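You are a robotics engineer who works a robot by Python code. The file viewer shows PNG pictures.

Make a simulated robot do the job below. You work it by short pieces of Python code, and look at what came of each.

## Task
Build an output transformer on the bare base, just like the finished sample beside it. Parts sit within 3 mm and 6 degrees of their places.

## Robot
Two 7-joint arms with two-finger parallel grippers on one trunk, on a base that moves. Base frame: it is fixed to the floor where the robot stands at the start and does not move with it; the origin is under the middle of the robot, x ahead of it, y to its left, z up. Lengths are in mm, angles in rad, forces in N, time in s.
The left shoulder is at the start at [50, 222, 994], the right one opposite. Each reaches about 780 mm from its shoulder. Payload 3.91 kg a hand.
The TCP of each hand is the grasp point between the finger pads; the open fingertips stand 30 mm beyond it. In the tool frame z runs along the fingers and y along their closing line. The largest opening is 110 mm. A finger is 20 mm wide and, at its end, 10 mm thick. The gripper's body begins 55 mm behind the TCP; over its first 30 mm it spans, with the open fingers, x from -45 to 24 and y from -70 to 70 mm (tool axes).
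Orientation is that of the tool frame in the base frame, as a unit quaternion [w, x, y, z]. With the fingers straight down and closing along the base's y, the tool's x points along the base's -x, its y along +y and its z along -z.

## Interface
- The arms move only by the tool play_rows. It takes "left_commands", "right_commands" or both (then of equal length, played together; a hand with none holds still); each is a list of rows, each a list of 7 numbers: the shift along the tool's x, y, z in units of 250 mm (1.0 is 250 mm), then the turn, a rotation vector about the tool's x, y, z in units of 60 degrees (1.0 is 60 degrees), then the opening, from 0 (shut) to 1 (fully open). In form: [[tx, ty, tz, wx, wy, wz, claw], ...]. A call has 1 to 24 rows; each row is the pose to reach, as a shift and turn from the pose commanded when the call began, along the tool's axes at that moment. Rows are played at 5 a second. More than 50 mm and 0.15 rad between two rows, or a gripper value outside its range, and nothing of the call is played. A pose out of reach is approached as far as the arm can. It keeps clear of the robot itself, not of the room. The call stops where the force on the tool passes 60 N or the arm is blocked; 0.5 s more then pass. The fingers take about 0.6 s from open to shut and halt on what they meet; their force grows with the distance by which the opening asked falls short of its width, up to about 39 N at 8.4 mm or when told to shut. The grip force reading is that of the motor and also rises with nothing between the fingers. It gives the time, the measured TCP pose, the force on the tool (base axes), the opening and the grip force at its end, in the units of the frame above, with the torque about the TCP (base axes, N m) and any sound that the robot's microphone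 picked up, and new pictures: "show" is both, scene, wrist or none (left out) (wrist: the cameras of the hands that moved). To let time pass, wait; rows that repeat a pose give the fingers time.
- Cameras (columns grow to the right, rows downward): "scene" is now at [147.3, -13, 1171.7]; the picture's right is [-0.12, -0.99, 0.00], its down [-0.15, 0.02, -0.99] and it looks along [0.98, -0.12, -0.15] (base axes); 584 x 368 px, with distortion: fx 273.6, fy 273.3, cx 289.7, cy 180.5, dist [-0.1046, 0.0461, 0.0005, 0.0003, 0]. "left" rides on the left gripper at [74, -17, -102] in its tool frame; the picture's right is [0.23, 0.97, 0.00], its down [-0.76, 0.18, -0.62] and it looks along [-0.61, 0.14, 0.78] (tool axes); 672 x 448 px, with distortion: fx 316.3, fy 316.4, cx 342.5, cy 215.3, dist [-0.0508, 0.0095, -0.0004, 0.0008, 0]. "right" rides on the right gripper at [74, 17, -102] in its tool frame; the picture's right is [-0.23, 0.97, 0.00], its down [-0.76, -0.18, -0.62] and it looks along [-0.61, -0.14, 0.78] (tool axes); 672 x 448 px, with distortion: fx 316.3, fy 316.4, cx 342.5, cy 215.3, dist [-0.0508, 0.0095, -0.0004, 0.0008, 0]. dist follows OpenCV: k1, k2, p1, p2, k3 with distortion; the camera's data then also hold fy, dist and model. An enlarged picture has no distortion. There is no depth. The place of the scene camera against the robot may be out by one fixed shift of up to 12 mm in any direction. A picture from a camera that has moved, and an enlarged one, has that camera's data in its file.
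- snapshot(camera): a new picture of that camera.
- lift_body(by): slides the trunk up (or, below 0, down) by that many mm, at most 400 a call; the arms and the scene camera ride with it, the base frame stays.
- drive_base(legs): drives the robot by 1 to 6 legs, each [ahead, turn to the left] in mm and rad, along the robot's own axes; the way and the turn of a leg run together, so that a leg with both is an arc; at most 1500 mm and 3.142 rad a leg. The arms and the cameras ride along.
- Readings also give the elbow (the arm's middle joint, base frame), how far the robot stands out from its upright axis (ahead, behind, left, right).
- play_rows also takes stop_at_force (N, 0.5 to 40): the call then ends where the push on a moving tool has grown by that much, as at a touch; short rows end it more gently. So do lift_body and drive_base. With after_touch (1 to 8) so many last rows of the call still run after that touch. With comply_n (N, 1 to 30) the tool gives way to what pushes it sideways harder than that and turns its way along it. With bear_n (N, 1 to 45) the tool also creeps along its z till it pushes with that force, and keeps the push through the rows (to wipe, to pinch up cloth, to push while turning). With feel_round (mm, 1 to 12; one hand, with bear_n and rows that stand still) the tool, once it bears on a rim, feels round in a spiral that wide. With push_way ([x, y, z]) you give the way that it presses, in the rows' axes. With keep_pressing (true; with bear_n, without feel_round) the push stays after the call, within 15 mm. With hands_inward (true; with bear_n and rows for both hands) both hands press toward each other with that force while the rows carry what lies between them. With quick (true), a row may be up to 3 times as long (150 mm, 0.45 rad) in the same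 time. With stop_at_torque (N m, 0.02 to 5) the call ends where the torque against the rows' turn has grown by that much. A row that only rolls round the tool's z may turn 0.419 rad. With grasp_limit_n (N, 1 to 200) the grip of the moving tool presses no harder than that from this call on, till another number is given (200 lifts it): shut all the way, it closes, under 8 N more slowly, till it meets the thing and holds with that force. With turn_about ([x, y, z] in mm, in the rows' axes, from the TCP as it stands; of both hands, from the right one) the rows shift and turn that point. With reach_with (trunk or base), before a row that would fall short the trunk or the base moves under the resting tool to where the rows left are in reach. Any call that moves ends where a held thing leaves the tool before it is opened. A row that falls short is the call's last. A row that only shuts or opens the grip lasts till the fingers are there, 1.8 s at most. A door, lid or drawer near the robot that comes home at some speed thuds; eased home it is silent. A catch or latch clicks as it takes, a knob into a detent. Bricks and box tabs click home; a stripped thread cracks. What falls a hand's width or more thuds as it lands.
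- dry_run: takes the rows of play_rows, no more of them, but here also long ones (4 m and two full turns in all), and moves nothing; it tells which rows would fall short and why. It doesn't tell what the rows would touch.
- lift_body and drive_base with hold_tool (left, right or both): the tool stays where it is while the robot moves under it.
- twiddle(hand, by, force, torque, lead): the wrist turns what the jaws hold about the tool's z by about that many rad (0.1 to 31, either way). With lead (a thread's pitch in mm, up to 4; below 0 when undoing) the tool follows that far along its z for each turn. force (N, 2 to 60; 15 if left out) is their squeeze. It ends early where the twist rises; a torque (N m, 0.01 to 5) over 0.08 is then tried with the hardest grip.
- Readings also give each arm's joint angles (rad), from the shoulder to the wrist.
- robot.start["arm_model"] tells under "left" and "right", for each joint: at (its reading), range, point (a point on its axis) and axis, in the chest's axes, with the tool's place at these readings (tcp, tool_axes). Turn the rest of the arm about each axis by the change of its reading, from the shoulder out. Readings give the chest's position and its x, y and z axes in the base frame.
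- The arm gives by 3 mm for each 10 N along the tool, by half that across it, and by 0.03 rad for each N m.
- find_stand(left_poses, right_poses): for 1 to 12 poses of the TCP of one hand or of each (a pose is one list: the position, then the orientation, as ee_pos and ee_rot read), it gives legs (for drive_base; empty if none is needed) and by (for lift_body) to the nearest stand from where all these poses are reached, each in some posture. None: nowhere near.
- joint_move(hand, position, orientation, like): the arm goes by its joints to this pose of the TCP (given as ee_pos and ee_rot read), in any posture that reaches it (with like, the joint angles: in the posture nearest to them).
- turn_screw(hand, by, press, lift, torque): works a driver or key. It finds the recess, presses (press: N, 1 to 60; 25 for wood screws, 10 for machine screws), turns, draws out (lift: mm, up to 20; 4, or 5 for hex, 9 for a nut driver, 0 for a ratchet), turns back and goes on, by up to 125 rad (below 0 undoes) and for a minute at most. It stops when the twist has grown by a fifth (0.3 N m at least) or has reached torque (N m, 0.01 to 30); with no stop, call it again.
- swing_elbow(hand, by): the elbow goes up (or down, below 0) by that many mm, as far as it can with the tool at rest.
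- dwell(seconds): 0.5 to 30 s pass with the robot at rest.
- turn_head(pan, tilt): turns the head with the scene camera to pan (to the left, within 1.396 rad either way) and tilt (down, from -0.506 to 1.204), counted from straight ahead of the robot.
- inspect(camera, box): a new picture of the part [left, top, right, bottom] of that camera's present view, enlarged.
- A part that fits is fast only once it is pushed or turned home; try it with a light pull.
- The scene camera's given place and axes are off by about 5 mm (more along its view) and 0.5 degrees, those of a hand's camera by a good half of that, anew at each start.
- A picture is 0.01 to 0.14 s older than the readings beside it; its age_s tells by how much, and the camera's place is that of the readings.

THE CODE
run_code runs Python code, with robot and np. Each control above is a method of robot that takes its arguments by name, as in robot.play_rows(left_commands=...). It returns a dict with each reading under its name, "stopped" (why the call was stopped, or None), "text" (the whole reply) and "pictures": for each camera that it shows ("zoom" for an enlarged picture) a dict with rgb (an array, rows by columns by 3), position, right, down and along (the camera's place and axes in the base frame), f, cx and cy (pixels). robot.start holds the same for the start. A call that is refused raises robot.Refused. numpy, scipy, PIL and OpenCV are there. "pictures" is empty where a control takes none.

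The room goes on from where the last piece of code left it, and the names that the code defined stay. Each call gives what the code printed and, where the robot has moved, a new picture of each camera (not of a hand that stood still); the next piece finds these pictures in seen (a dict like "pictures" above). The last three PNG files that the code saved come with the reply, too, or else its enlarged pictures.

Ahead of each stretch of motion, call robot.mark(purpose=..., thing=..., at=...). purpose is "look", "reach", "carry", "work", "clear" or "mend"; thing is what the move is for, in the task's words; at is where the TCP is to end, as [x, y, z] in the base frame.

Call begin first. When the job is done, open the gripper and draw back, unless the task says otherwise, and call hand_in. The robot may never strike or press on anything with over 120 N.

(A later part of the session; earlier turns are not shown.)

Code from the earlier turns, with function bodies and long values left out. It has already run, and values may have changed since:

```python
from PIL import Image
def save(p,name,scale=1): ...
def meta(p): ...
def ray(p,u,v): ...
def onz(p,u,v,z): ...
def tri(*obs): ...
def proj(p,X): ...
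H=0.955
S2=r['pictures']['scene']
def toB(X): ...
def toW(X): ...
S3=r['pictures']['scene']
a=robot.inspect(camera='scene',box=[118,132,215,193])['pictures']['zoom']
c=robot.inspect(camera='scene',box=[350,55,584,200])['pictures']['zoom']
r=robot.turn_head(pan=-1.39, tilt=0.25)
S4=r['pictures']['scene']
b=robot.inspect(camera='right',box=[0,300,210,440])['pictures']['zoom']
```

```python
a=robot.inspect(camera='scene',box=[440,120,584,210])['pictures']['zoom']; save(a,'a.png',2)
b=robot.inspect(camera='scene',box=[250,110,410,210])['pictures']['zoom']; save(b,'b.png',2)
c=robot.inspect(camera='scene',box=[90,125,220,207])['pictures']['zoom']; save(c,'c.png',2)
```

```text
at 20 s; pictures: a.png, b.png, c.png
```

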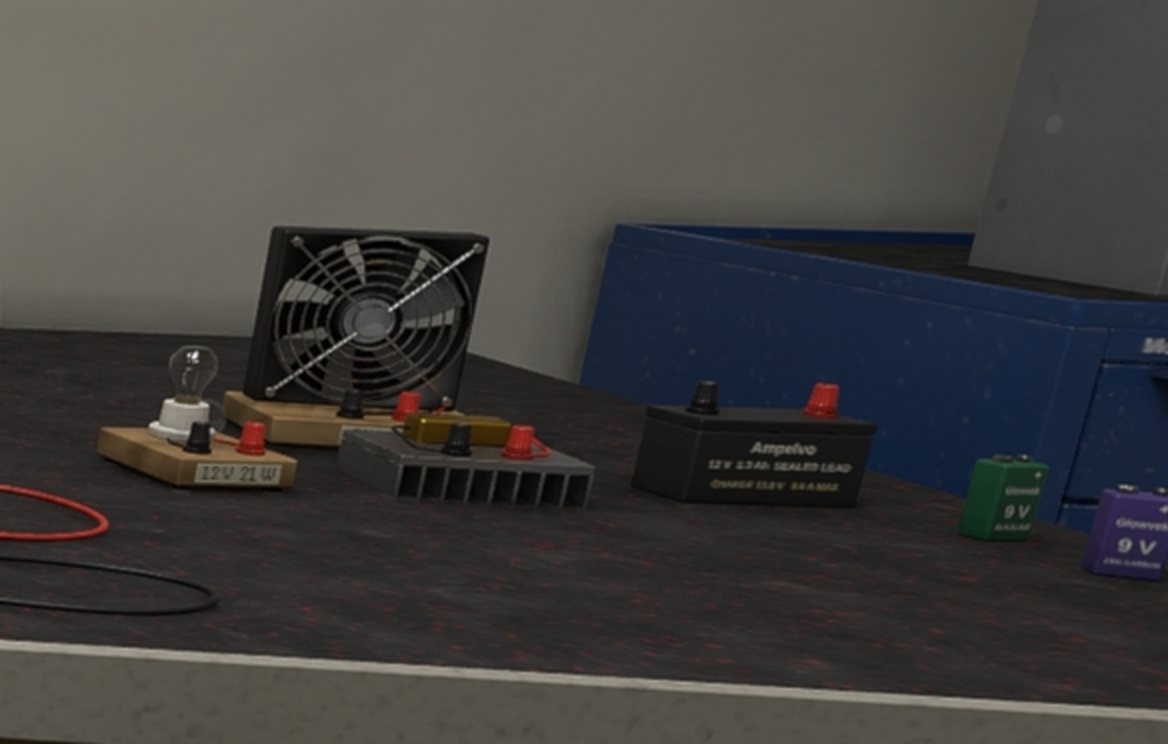

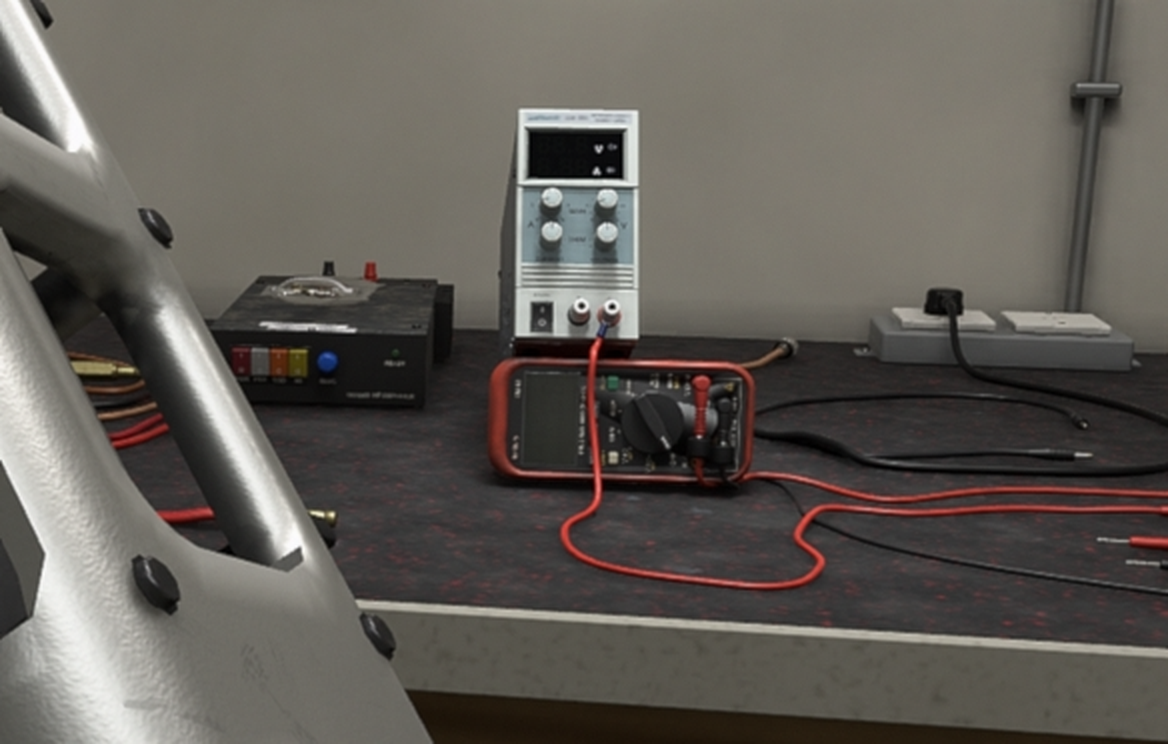

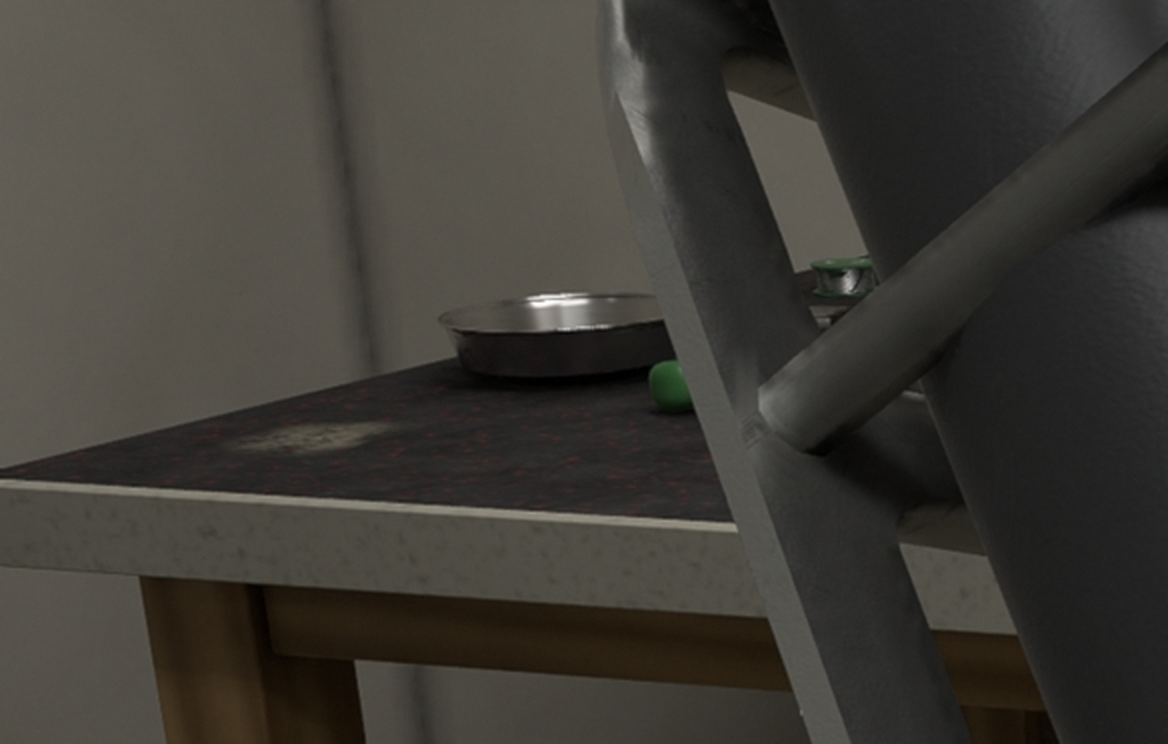

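```python
robot.mark(purpose="look", thing="the bare base", at=[535+315*np.cos(1.45)+136*np.sin(1.45),-374+315*np.sin(1.45)-136*np.cos(1.45),1150])
r=robot.drive_base(legs=[[0,2.06]])
print(r['stopped'],r['robot x, y, heading'])
S5a=r['pictures']['scene']; save(S5a,'b.png',2)
r=robot.turn_head(pan=0.55, tilt=0.25)
S5=r['pictures']['scene']; save(S5,'a.png',2)
```

```text
None [534.0, -374.1, 1.46]
at 27 s; pictures: scene, right, left, b.png, a.png
```

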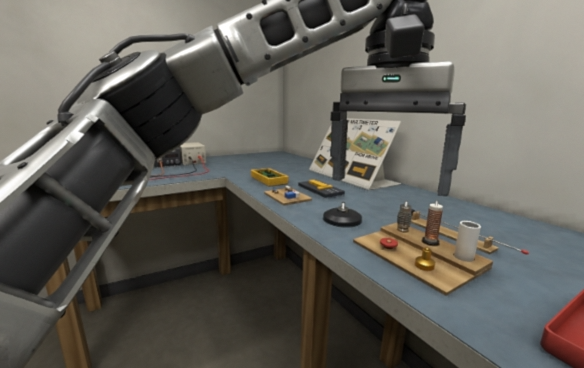

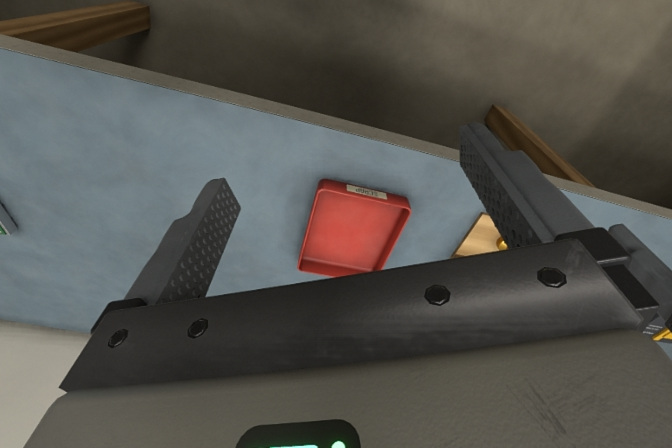

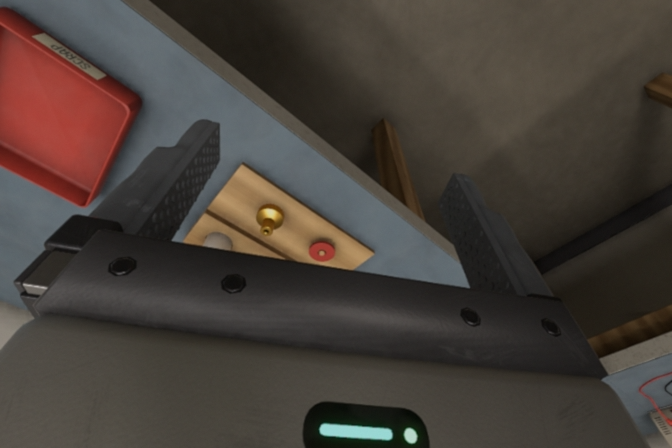

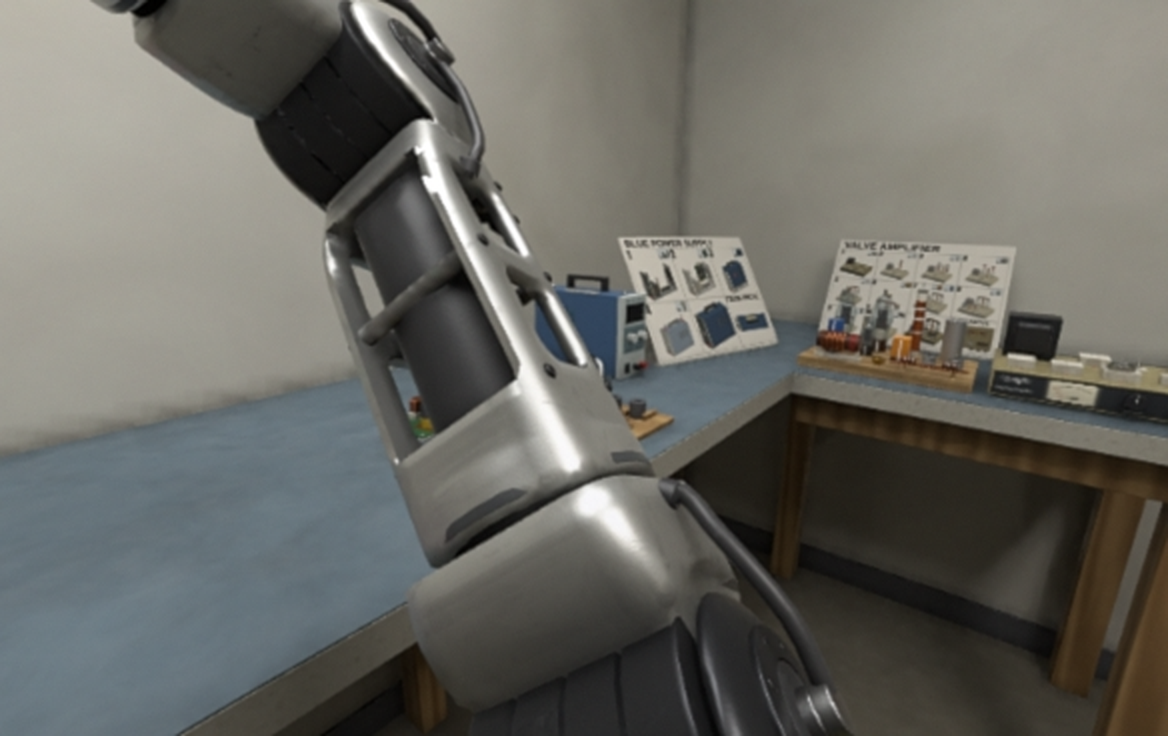

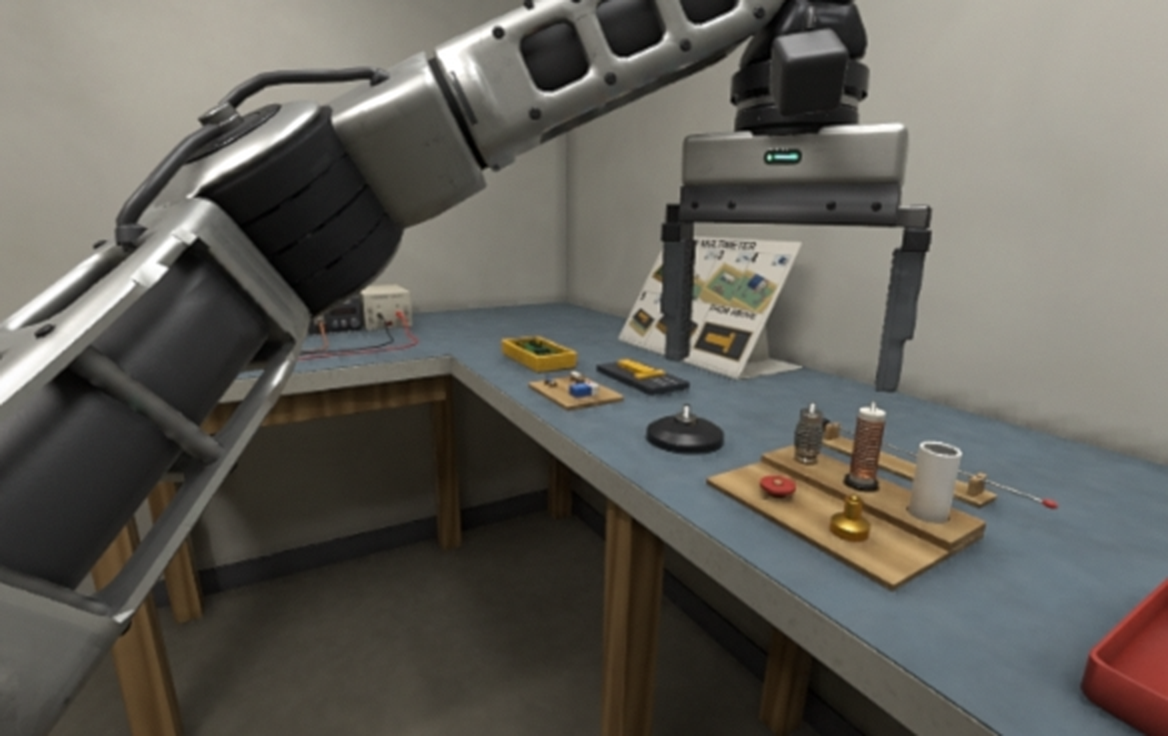

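```python
a=robot.inspect(camera='scene',box=[90,125,230,213])['pictures']['zoom']; save(a,'a.png',2)
b=robot.inspect(camera='scene',box=[210,110,410,235])['pictures']['zoom']; save(b,'b.png',2)
c=robot.inspect(camera='right',box=[0,0,300,330])['pictures']['zoom']; save(c,'c.png',2)
```

```text
at 27 s; pictures: a.png, b.png, c.png
```

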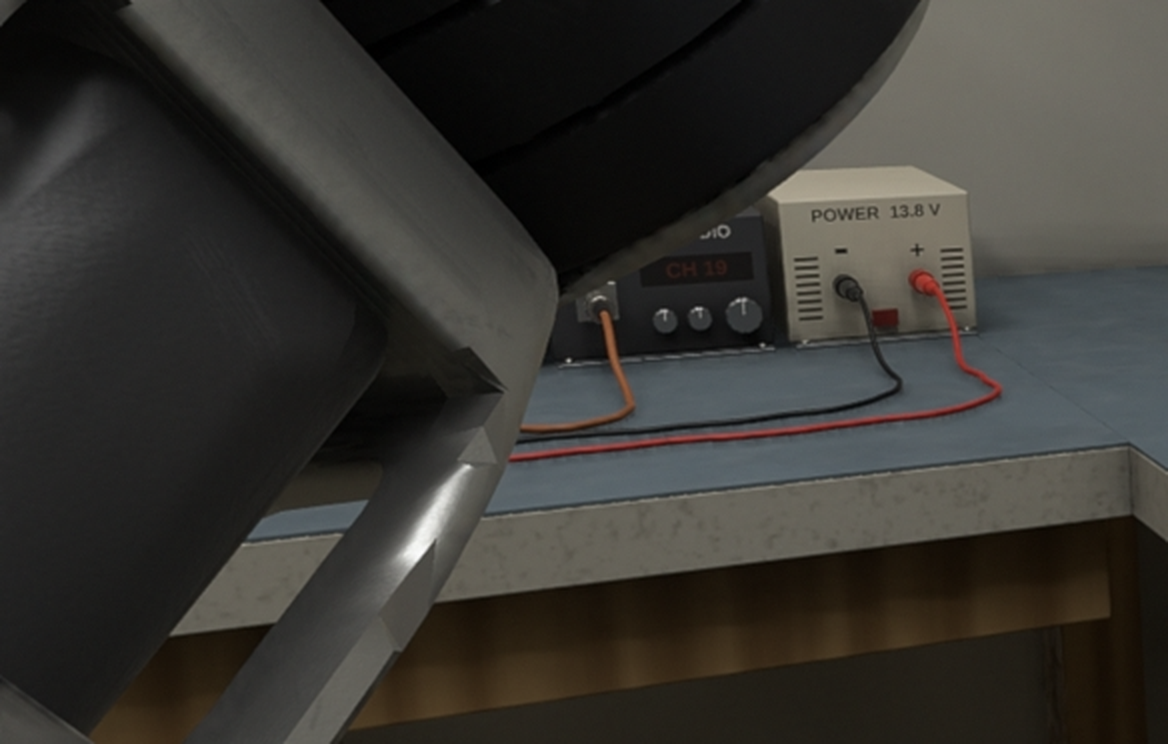

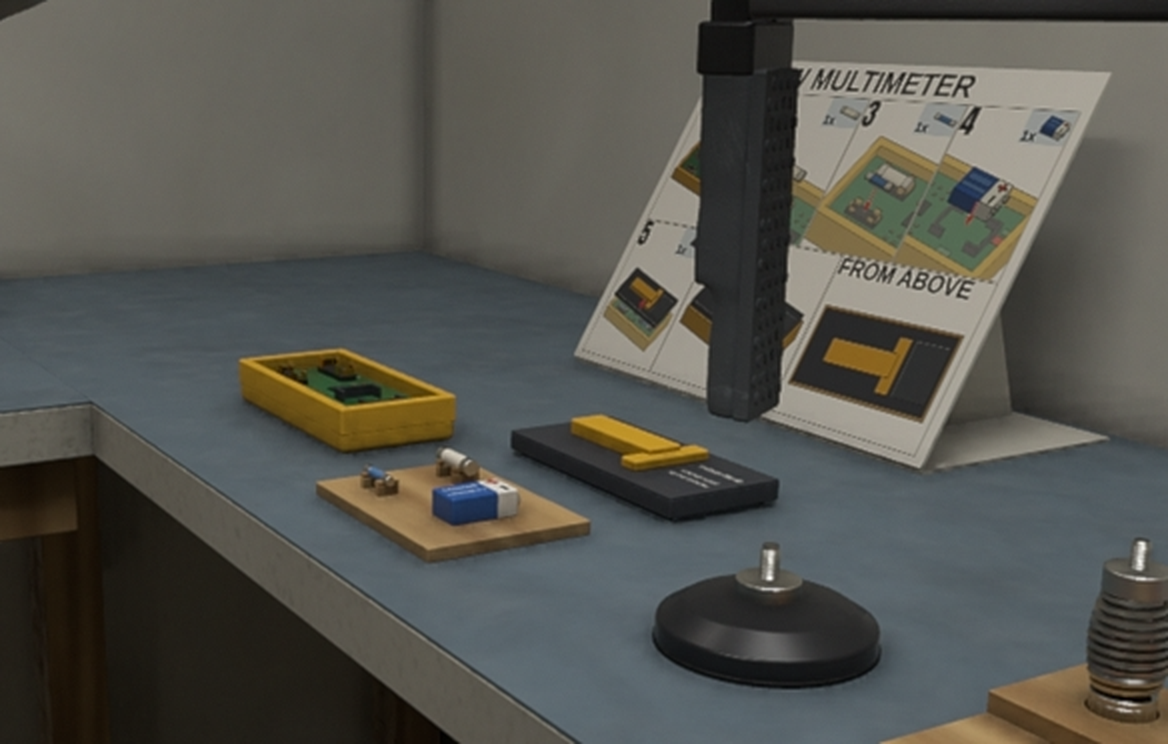

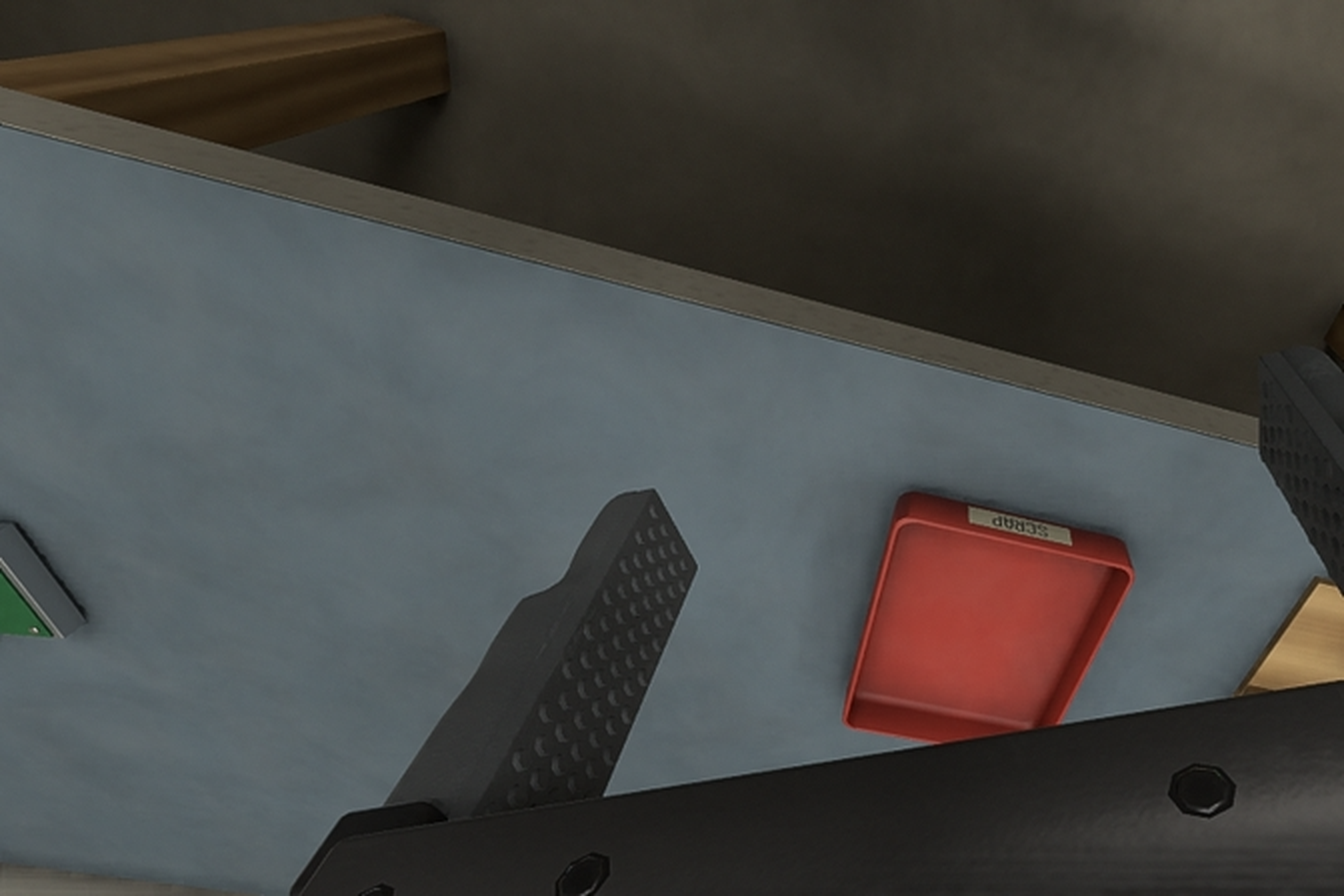

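```python
def rtcp(h,x=534,y=-374): return [x+315*np.cos(h)+136*np.sin(h),y+315*np.sin(h)-136*np.cos(h),1150]
robot.mark(purpose="look", thing="the bare base", at=rtcp(2.55))
r=robot.drive_base(legs=[[0,1.09]])
print(r['stopped'],r['robot x, y, heading'])
S6=r['pictures']['scene']; save(S6,'a.png',2)
```

```text
None [537.0, -375.0, 2.54]
at 31 s; pictures: scene, right, left, a.png
```

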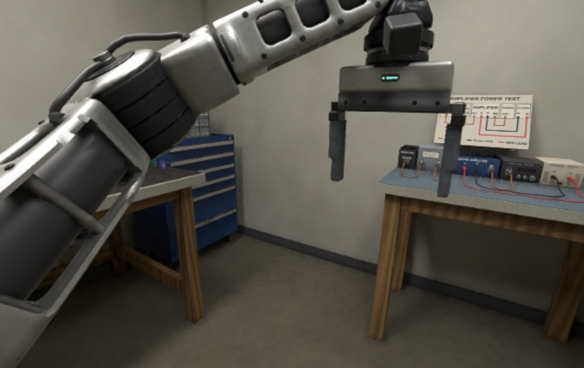

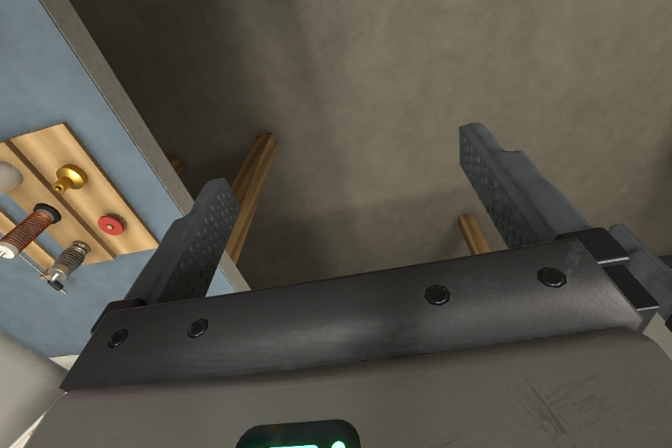

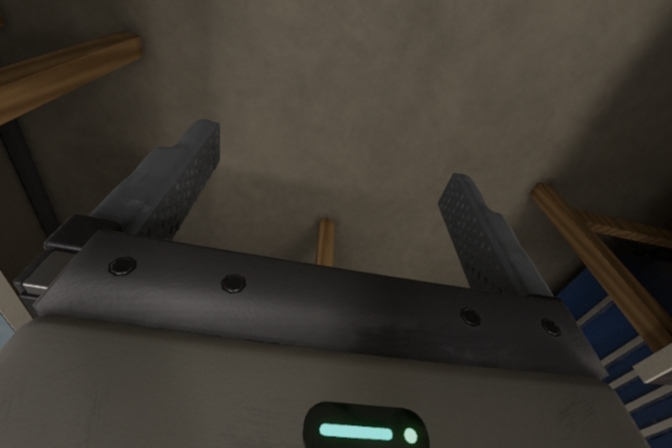

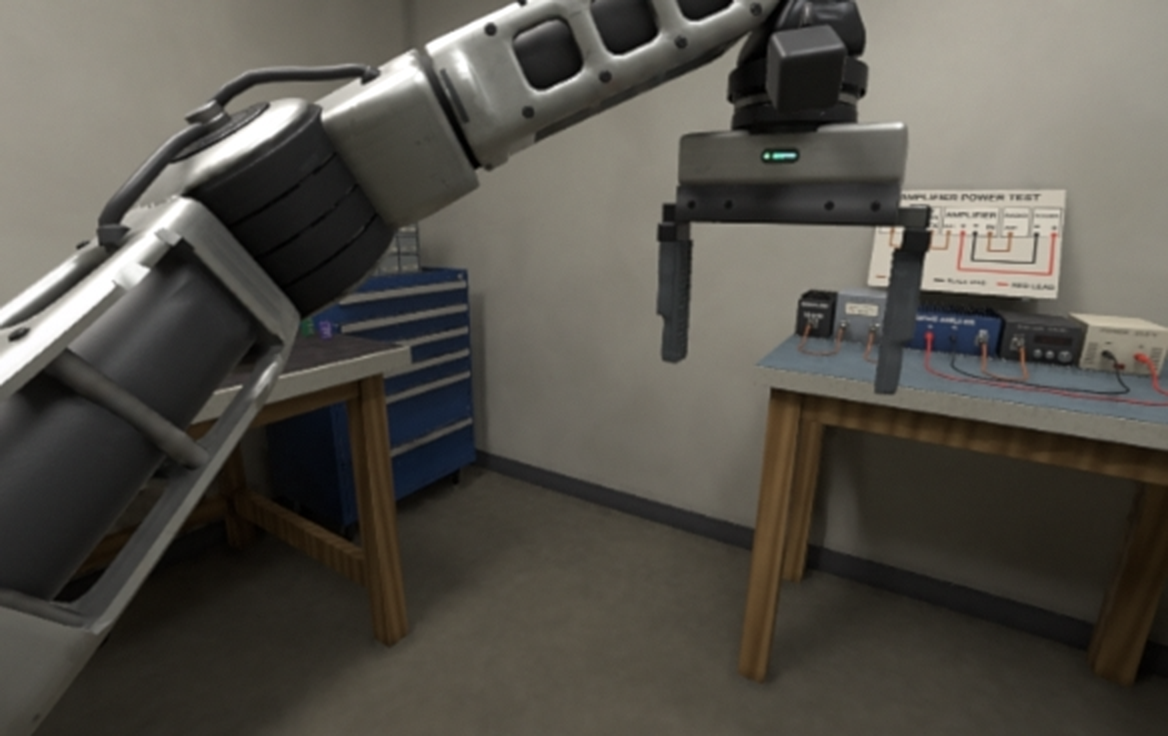

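```python
c=robot.inspect(camera='scene',box=[370,110,584,244])['pictures']['zoom']; save(c,'c.png',2)
robot.mark(purpose="look", thing="the bare base", at=rtcp(3.68))
r=robot.drive_base(legs=[[0,1.14]])
print(r['stopped'],r['robot x, y, heading'])
S7=r['pictures']['scene']; save(S7,'a.png',2)
b=robot.inspect(camera='scene',box=[130,115,330,240])['pictures']['zoom']; save(b,'b.png',2)
```

```text
None [530.4, -374.4, -2.605]
at 34 s; pictures: scene, right, left, c.png, a.png, b.png
```

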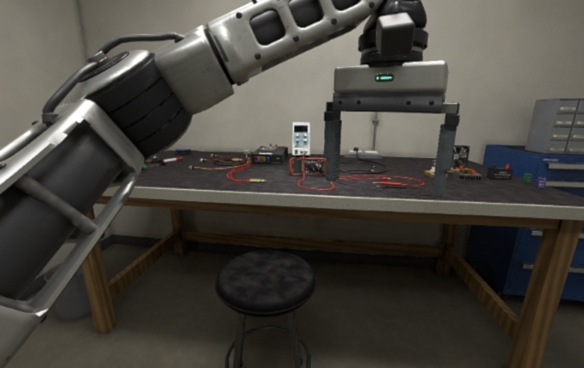

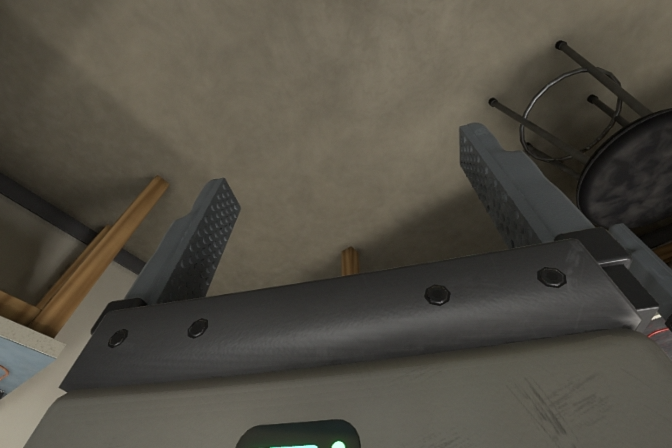

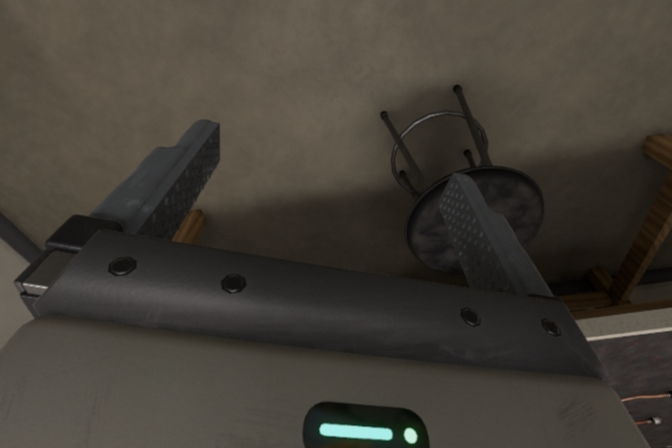

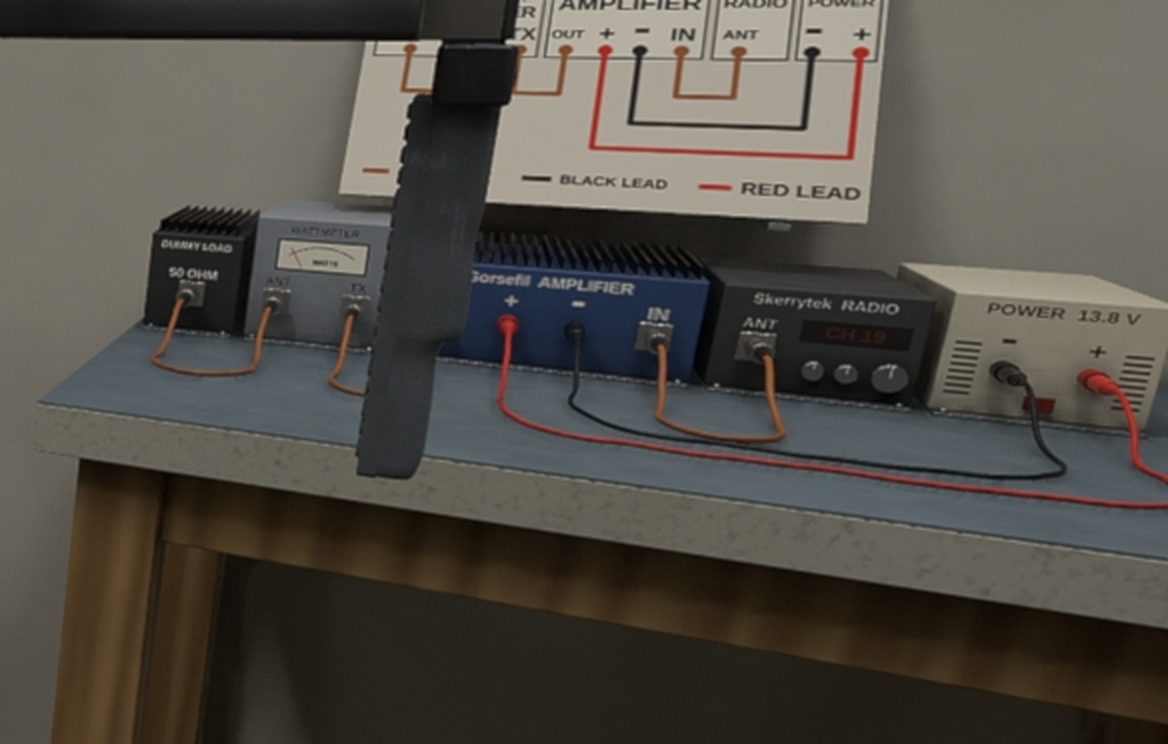

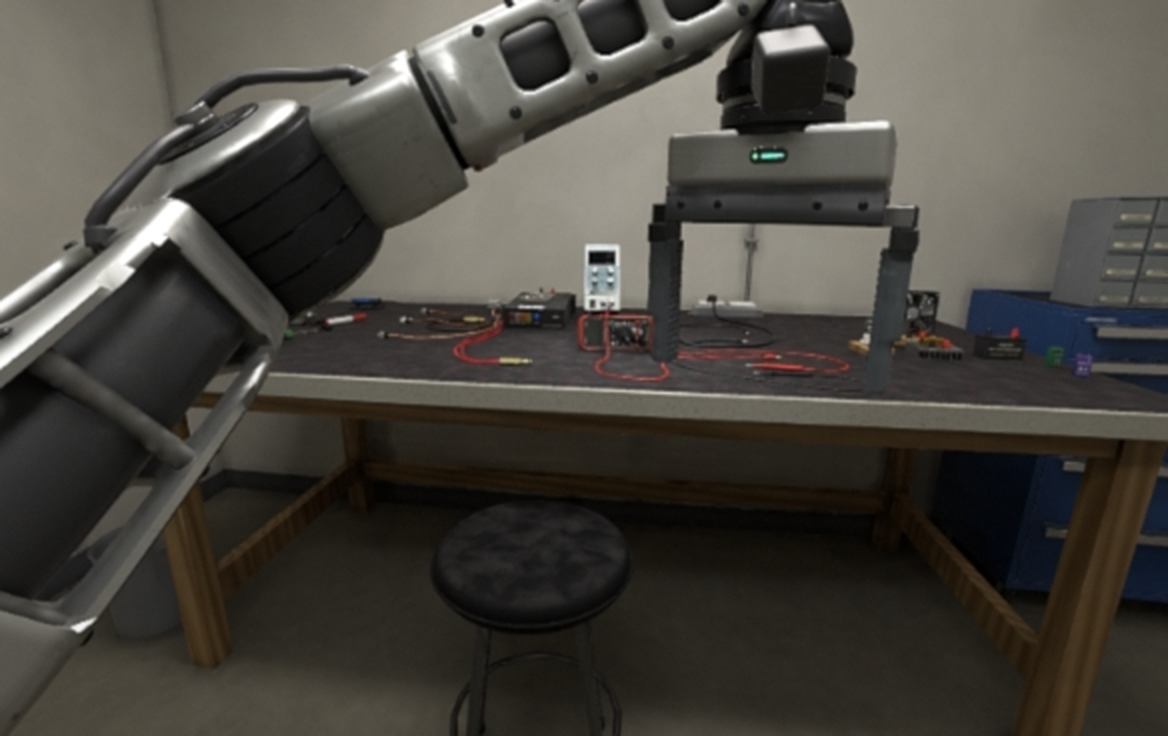

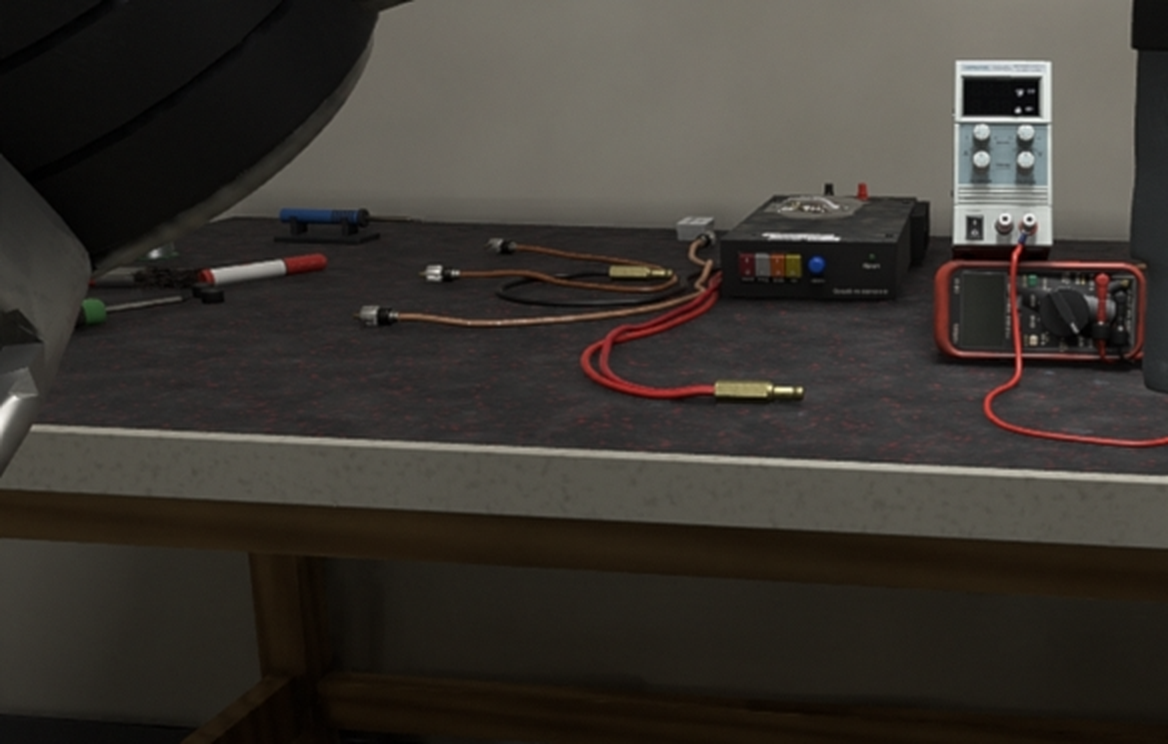

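```python
x,y,h=r['robot x, y, heading']
print(toB([x,y,0]))
tgt=toW([0,-1220,0])
hd=np.arctan2(tgt[1]-y,tgt[0]-x); d=np.hypot(tgt[1]-y,tgt[0]-x)
robot.mark(purpose="reach", thing="the finished sample and the parts", at=rtcp(hd,tgt[0],tgt[1]))
r=robot.drive_base(legs=[[0,(hd-h)%(2*np.pi)],[d,0]])
print(r['stopped'],r['robot x, y, heading'])
S8=r['pictures']['scene']; save(S8,'a.png',2)
```

```text
[   0.74 -649.23    0.  ]
None [998.9, -690.3, -0.599]
at 42 s; pictures: scene, right, left, a.png
```

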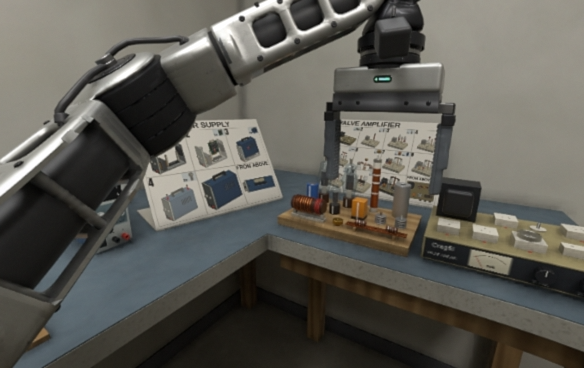

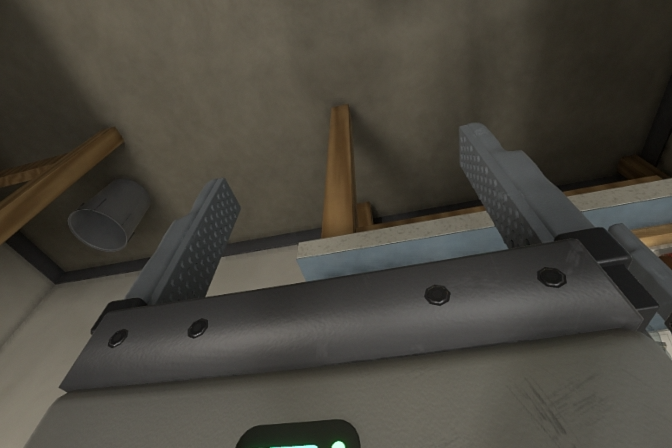

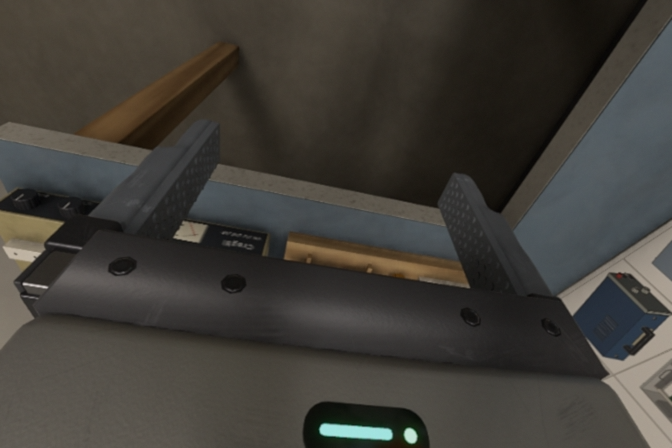

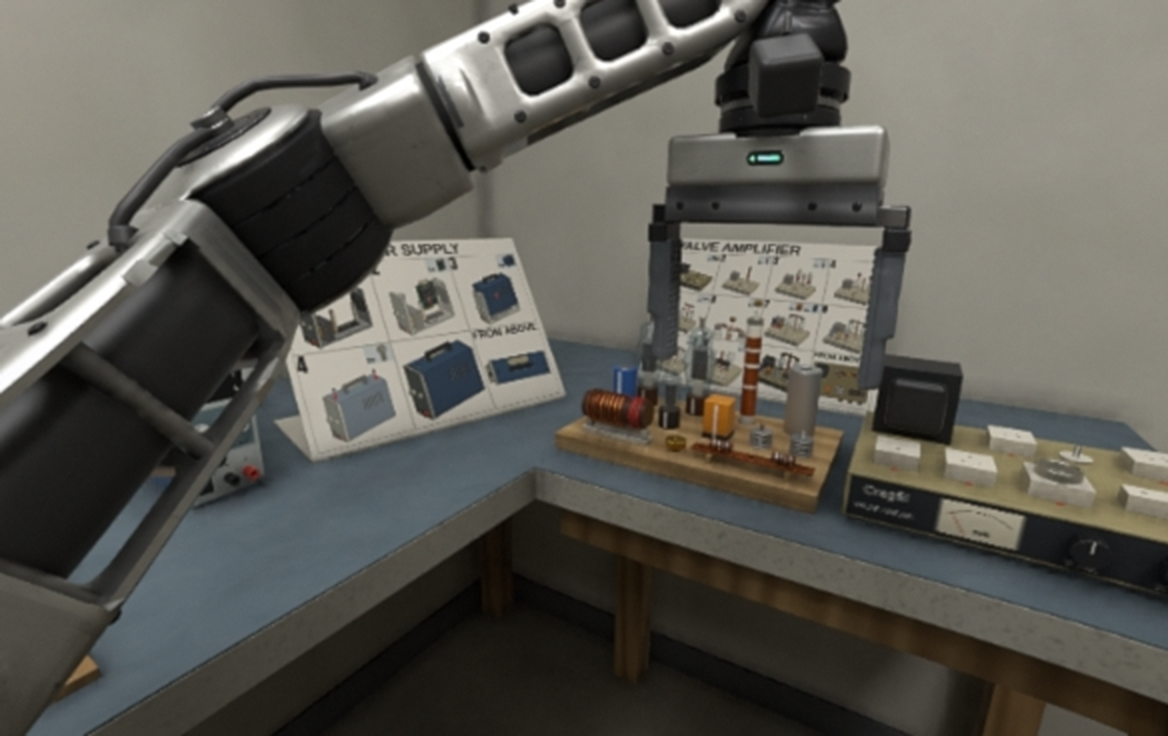

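```python
c=robot.inspect(camera='right',box=[50,160,185,260])['pictures']['zoom']; save(c,'c.png')
x,y,h=r['robot x, y, heading']
robot.mark(purpose="reach", thing="the finished sample and the parts", at=rtcp(H,x,y))
r=robot.drive_base(legs=[[0,H-h]])
print(r['stopped'],r['robot x, y, heading'])
robot.mark(purpose="look", thing="the finished sample and the parts", at=r['right_ee_pos'])
r=robot.turn_head(pan=0.0, tilt=0.45)
S9=r['pictures']['scene']; save(S9,'a.png',2)
```

```text
None [1000.4, -694.7, 0.949]
at 48 s; pictures: scene, right, left, c.png, a.png
```

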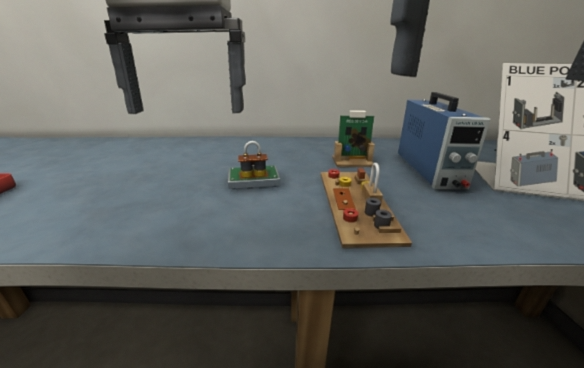

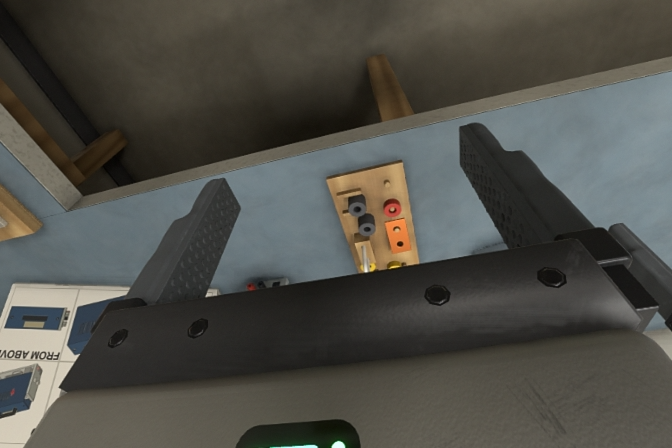

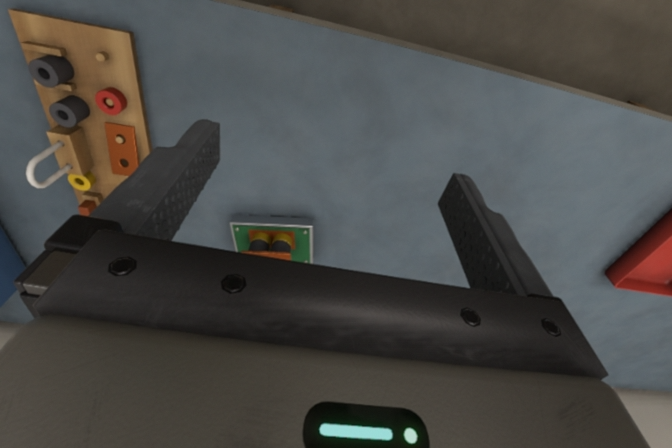

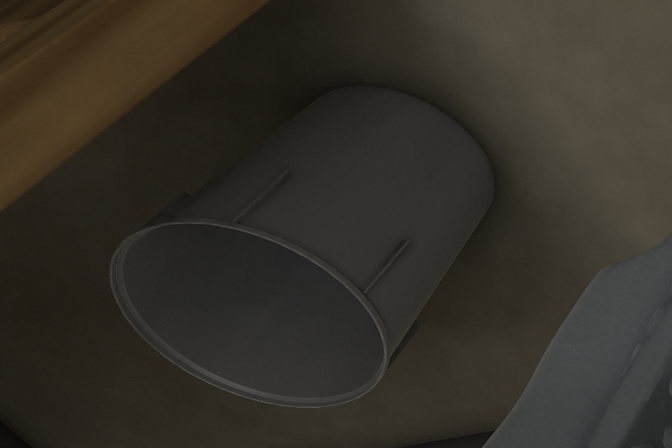

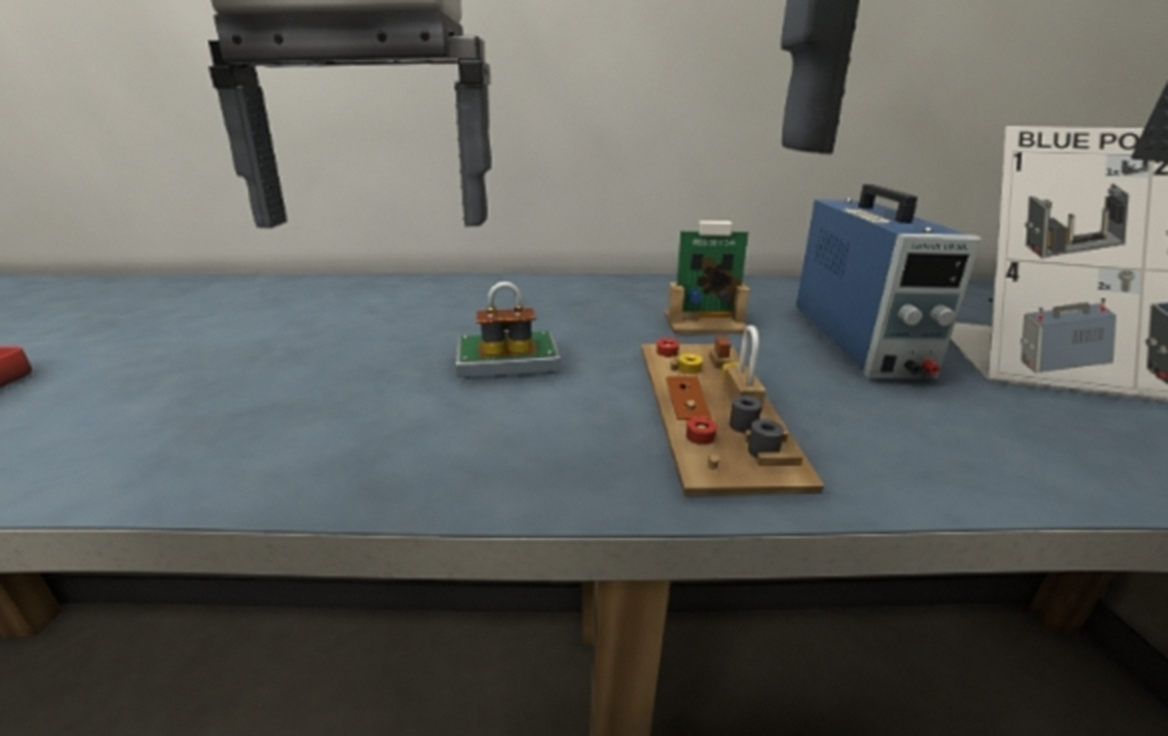

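```python
a=robot.inspect(camera='scene',box=[205,132,302,193])['pictures']['zoom']; save(a,'a.png',2)
b=robot.inspect(camera='scene',box=[295,155,445,250])['pictures']['zoom']; save(b,'b.png',2)
c=robot.inspect(camera='scene',box=[430,110,560,200])['pictures']['zoom']; save(c,'c.png',2)
```

```text
at 48 s; pictures: a.png, b.png, c.png
```

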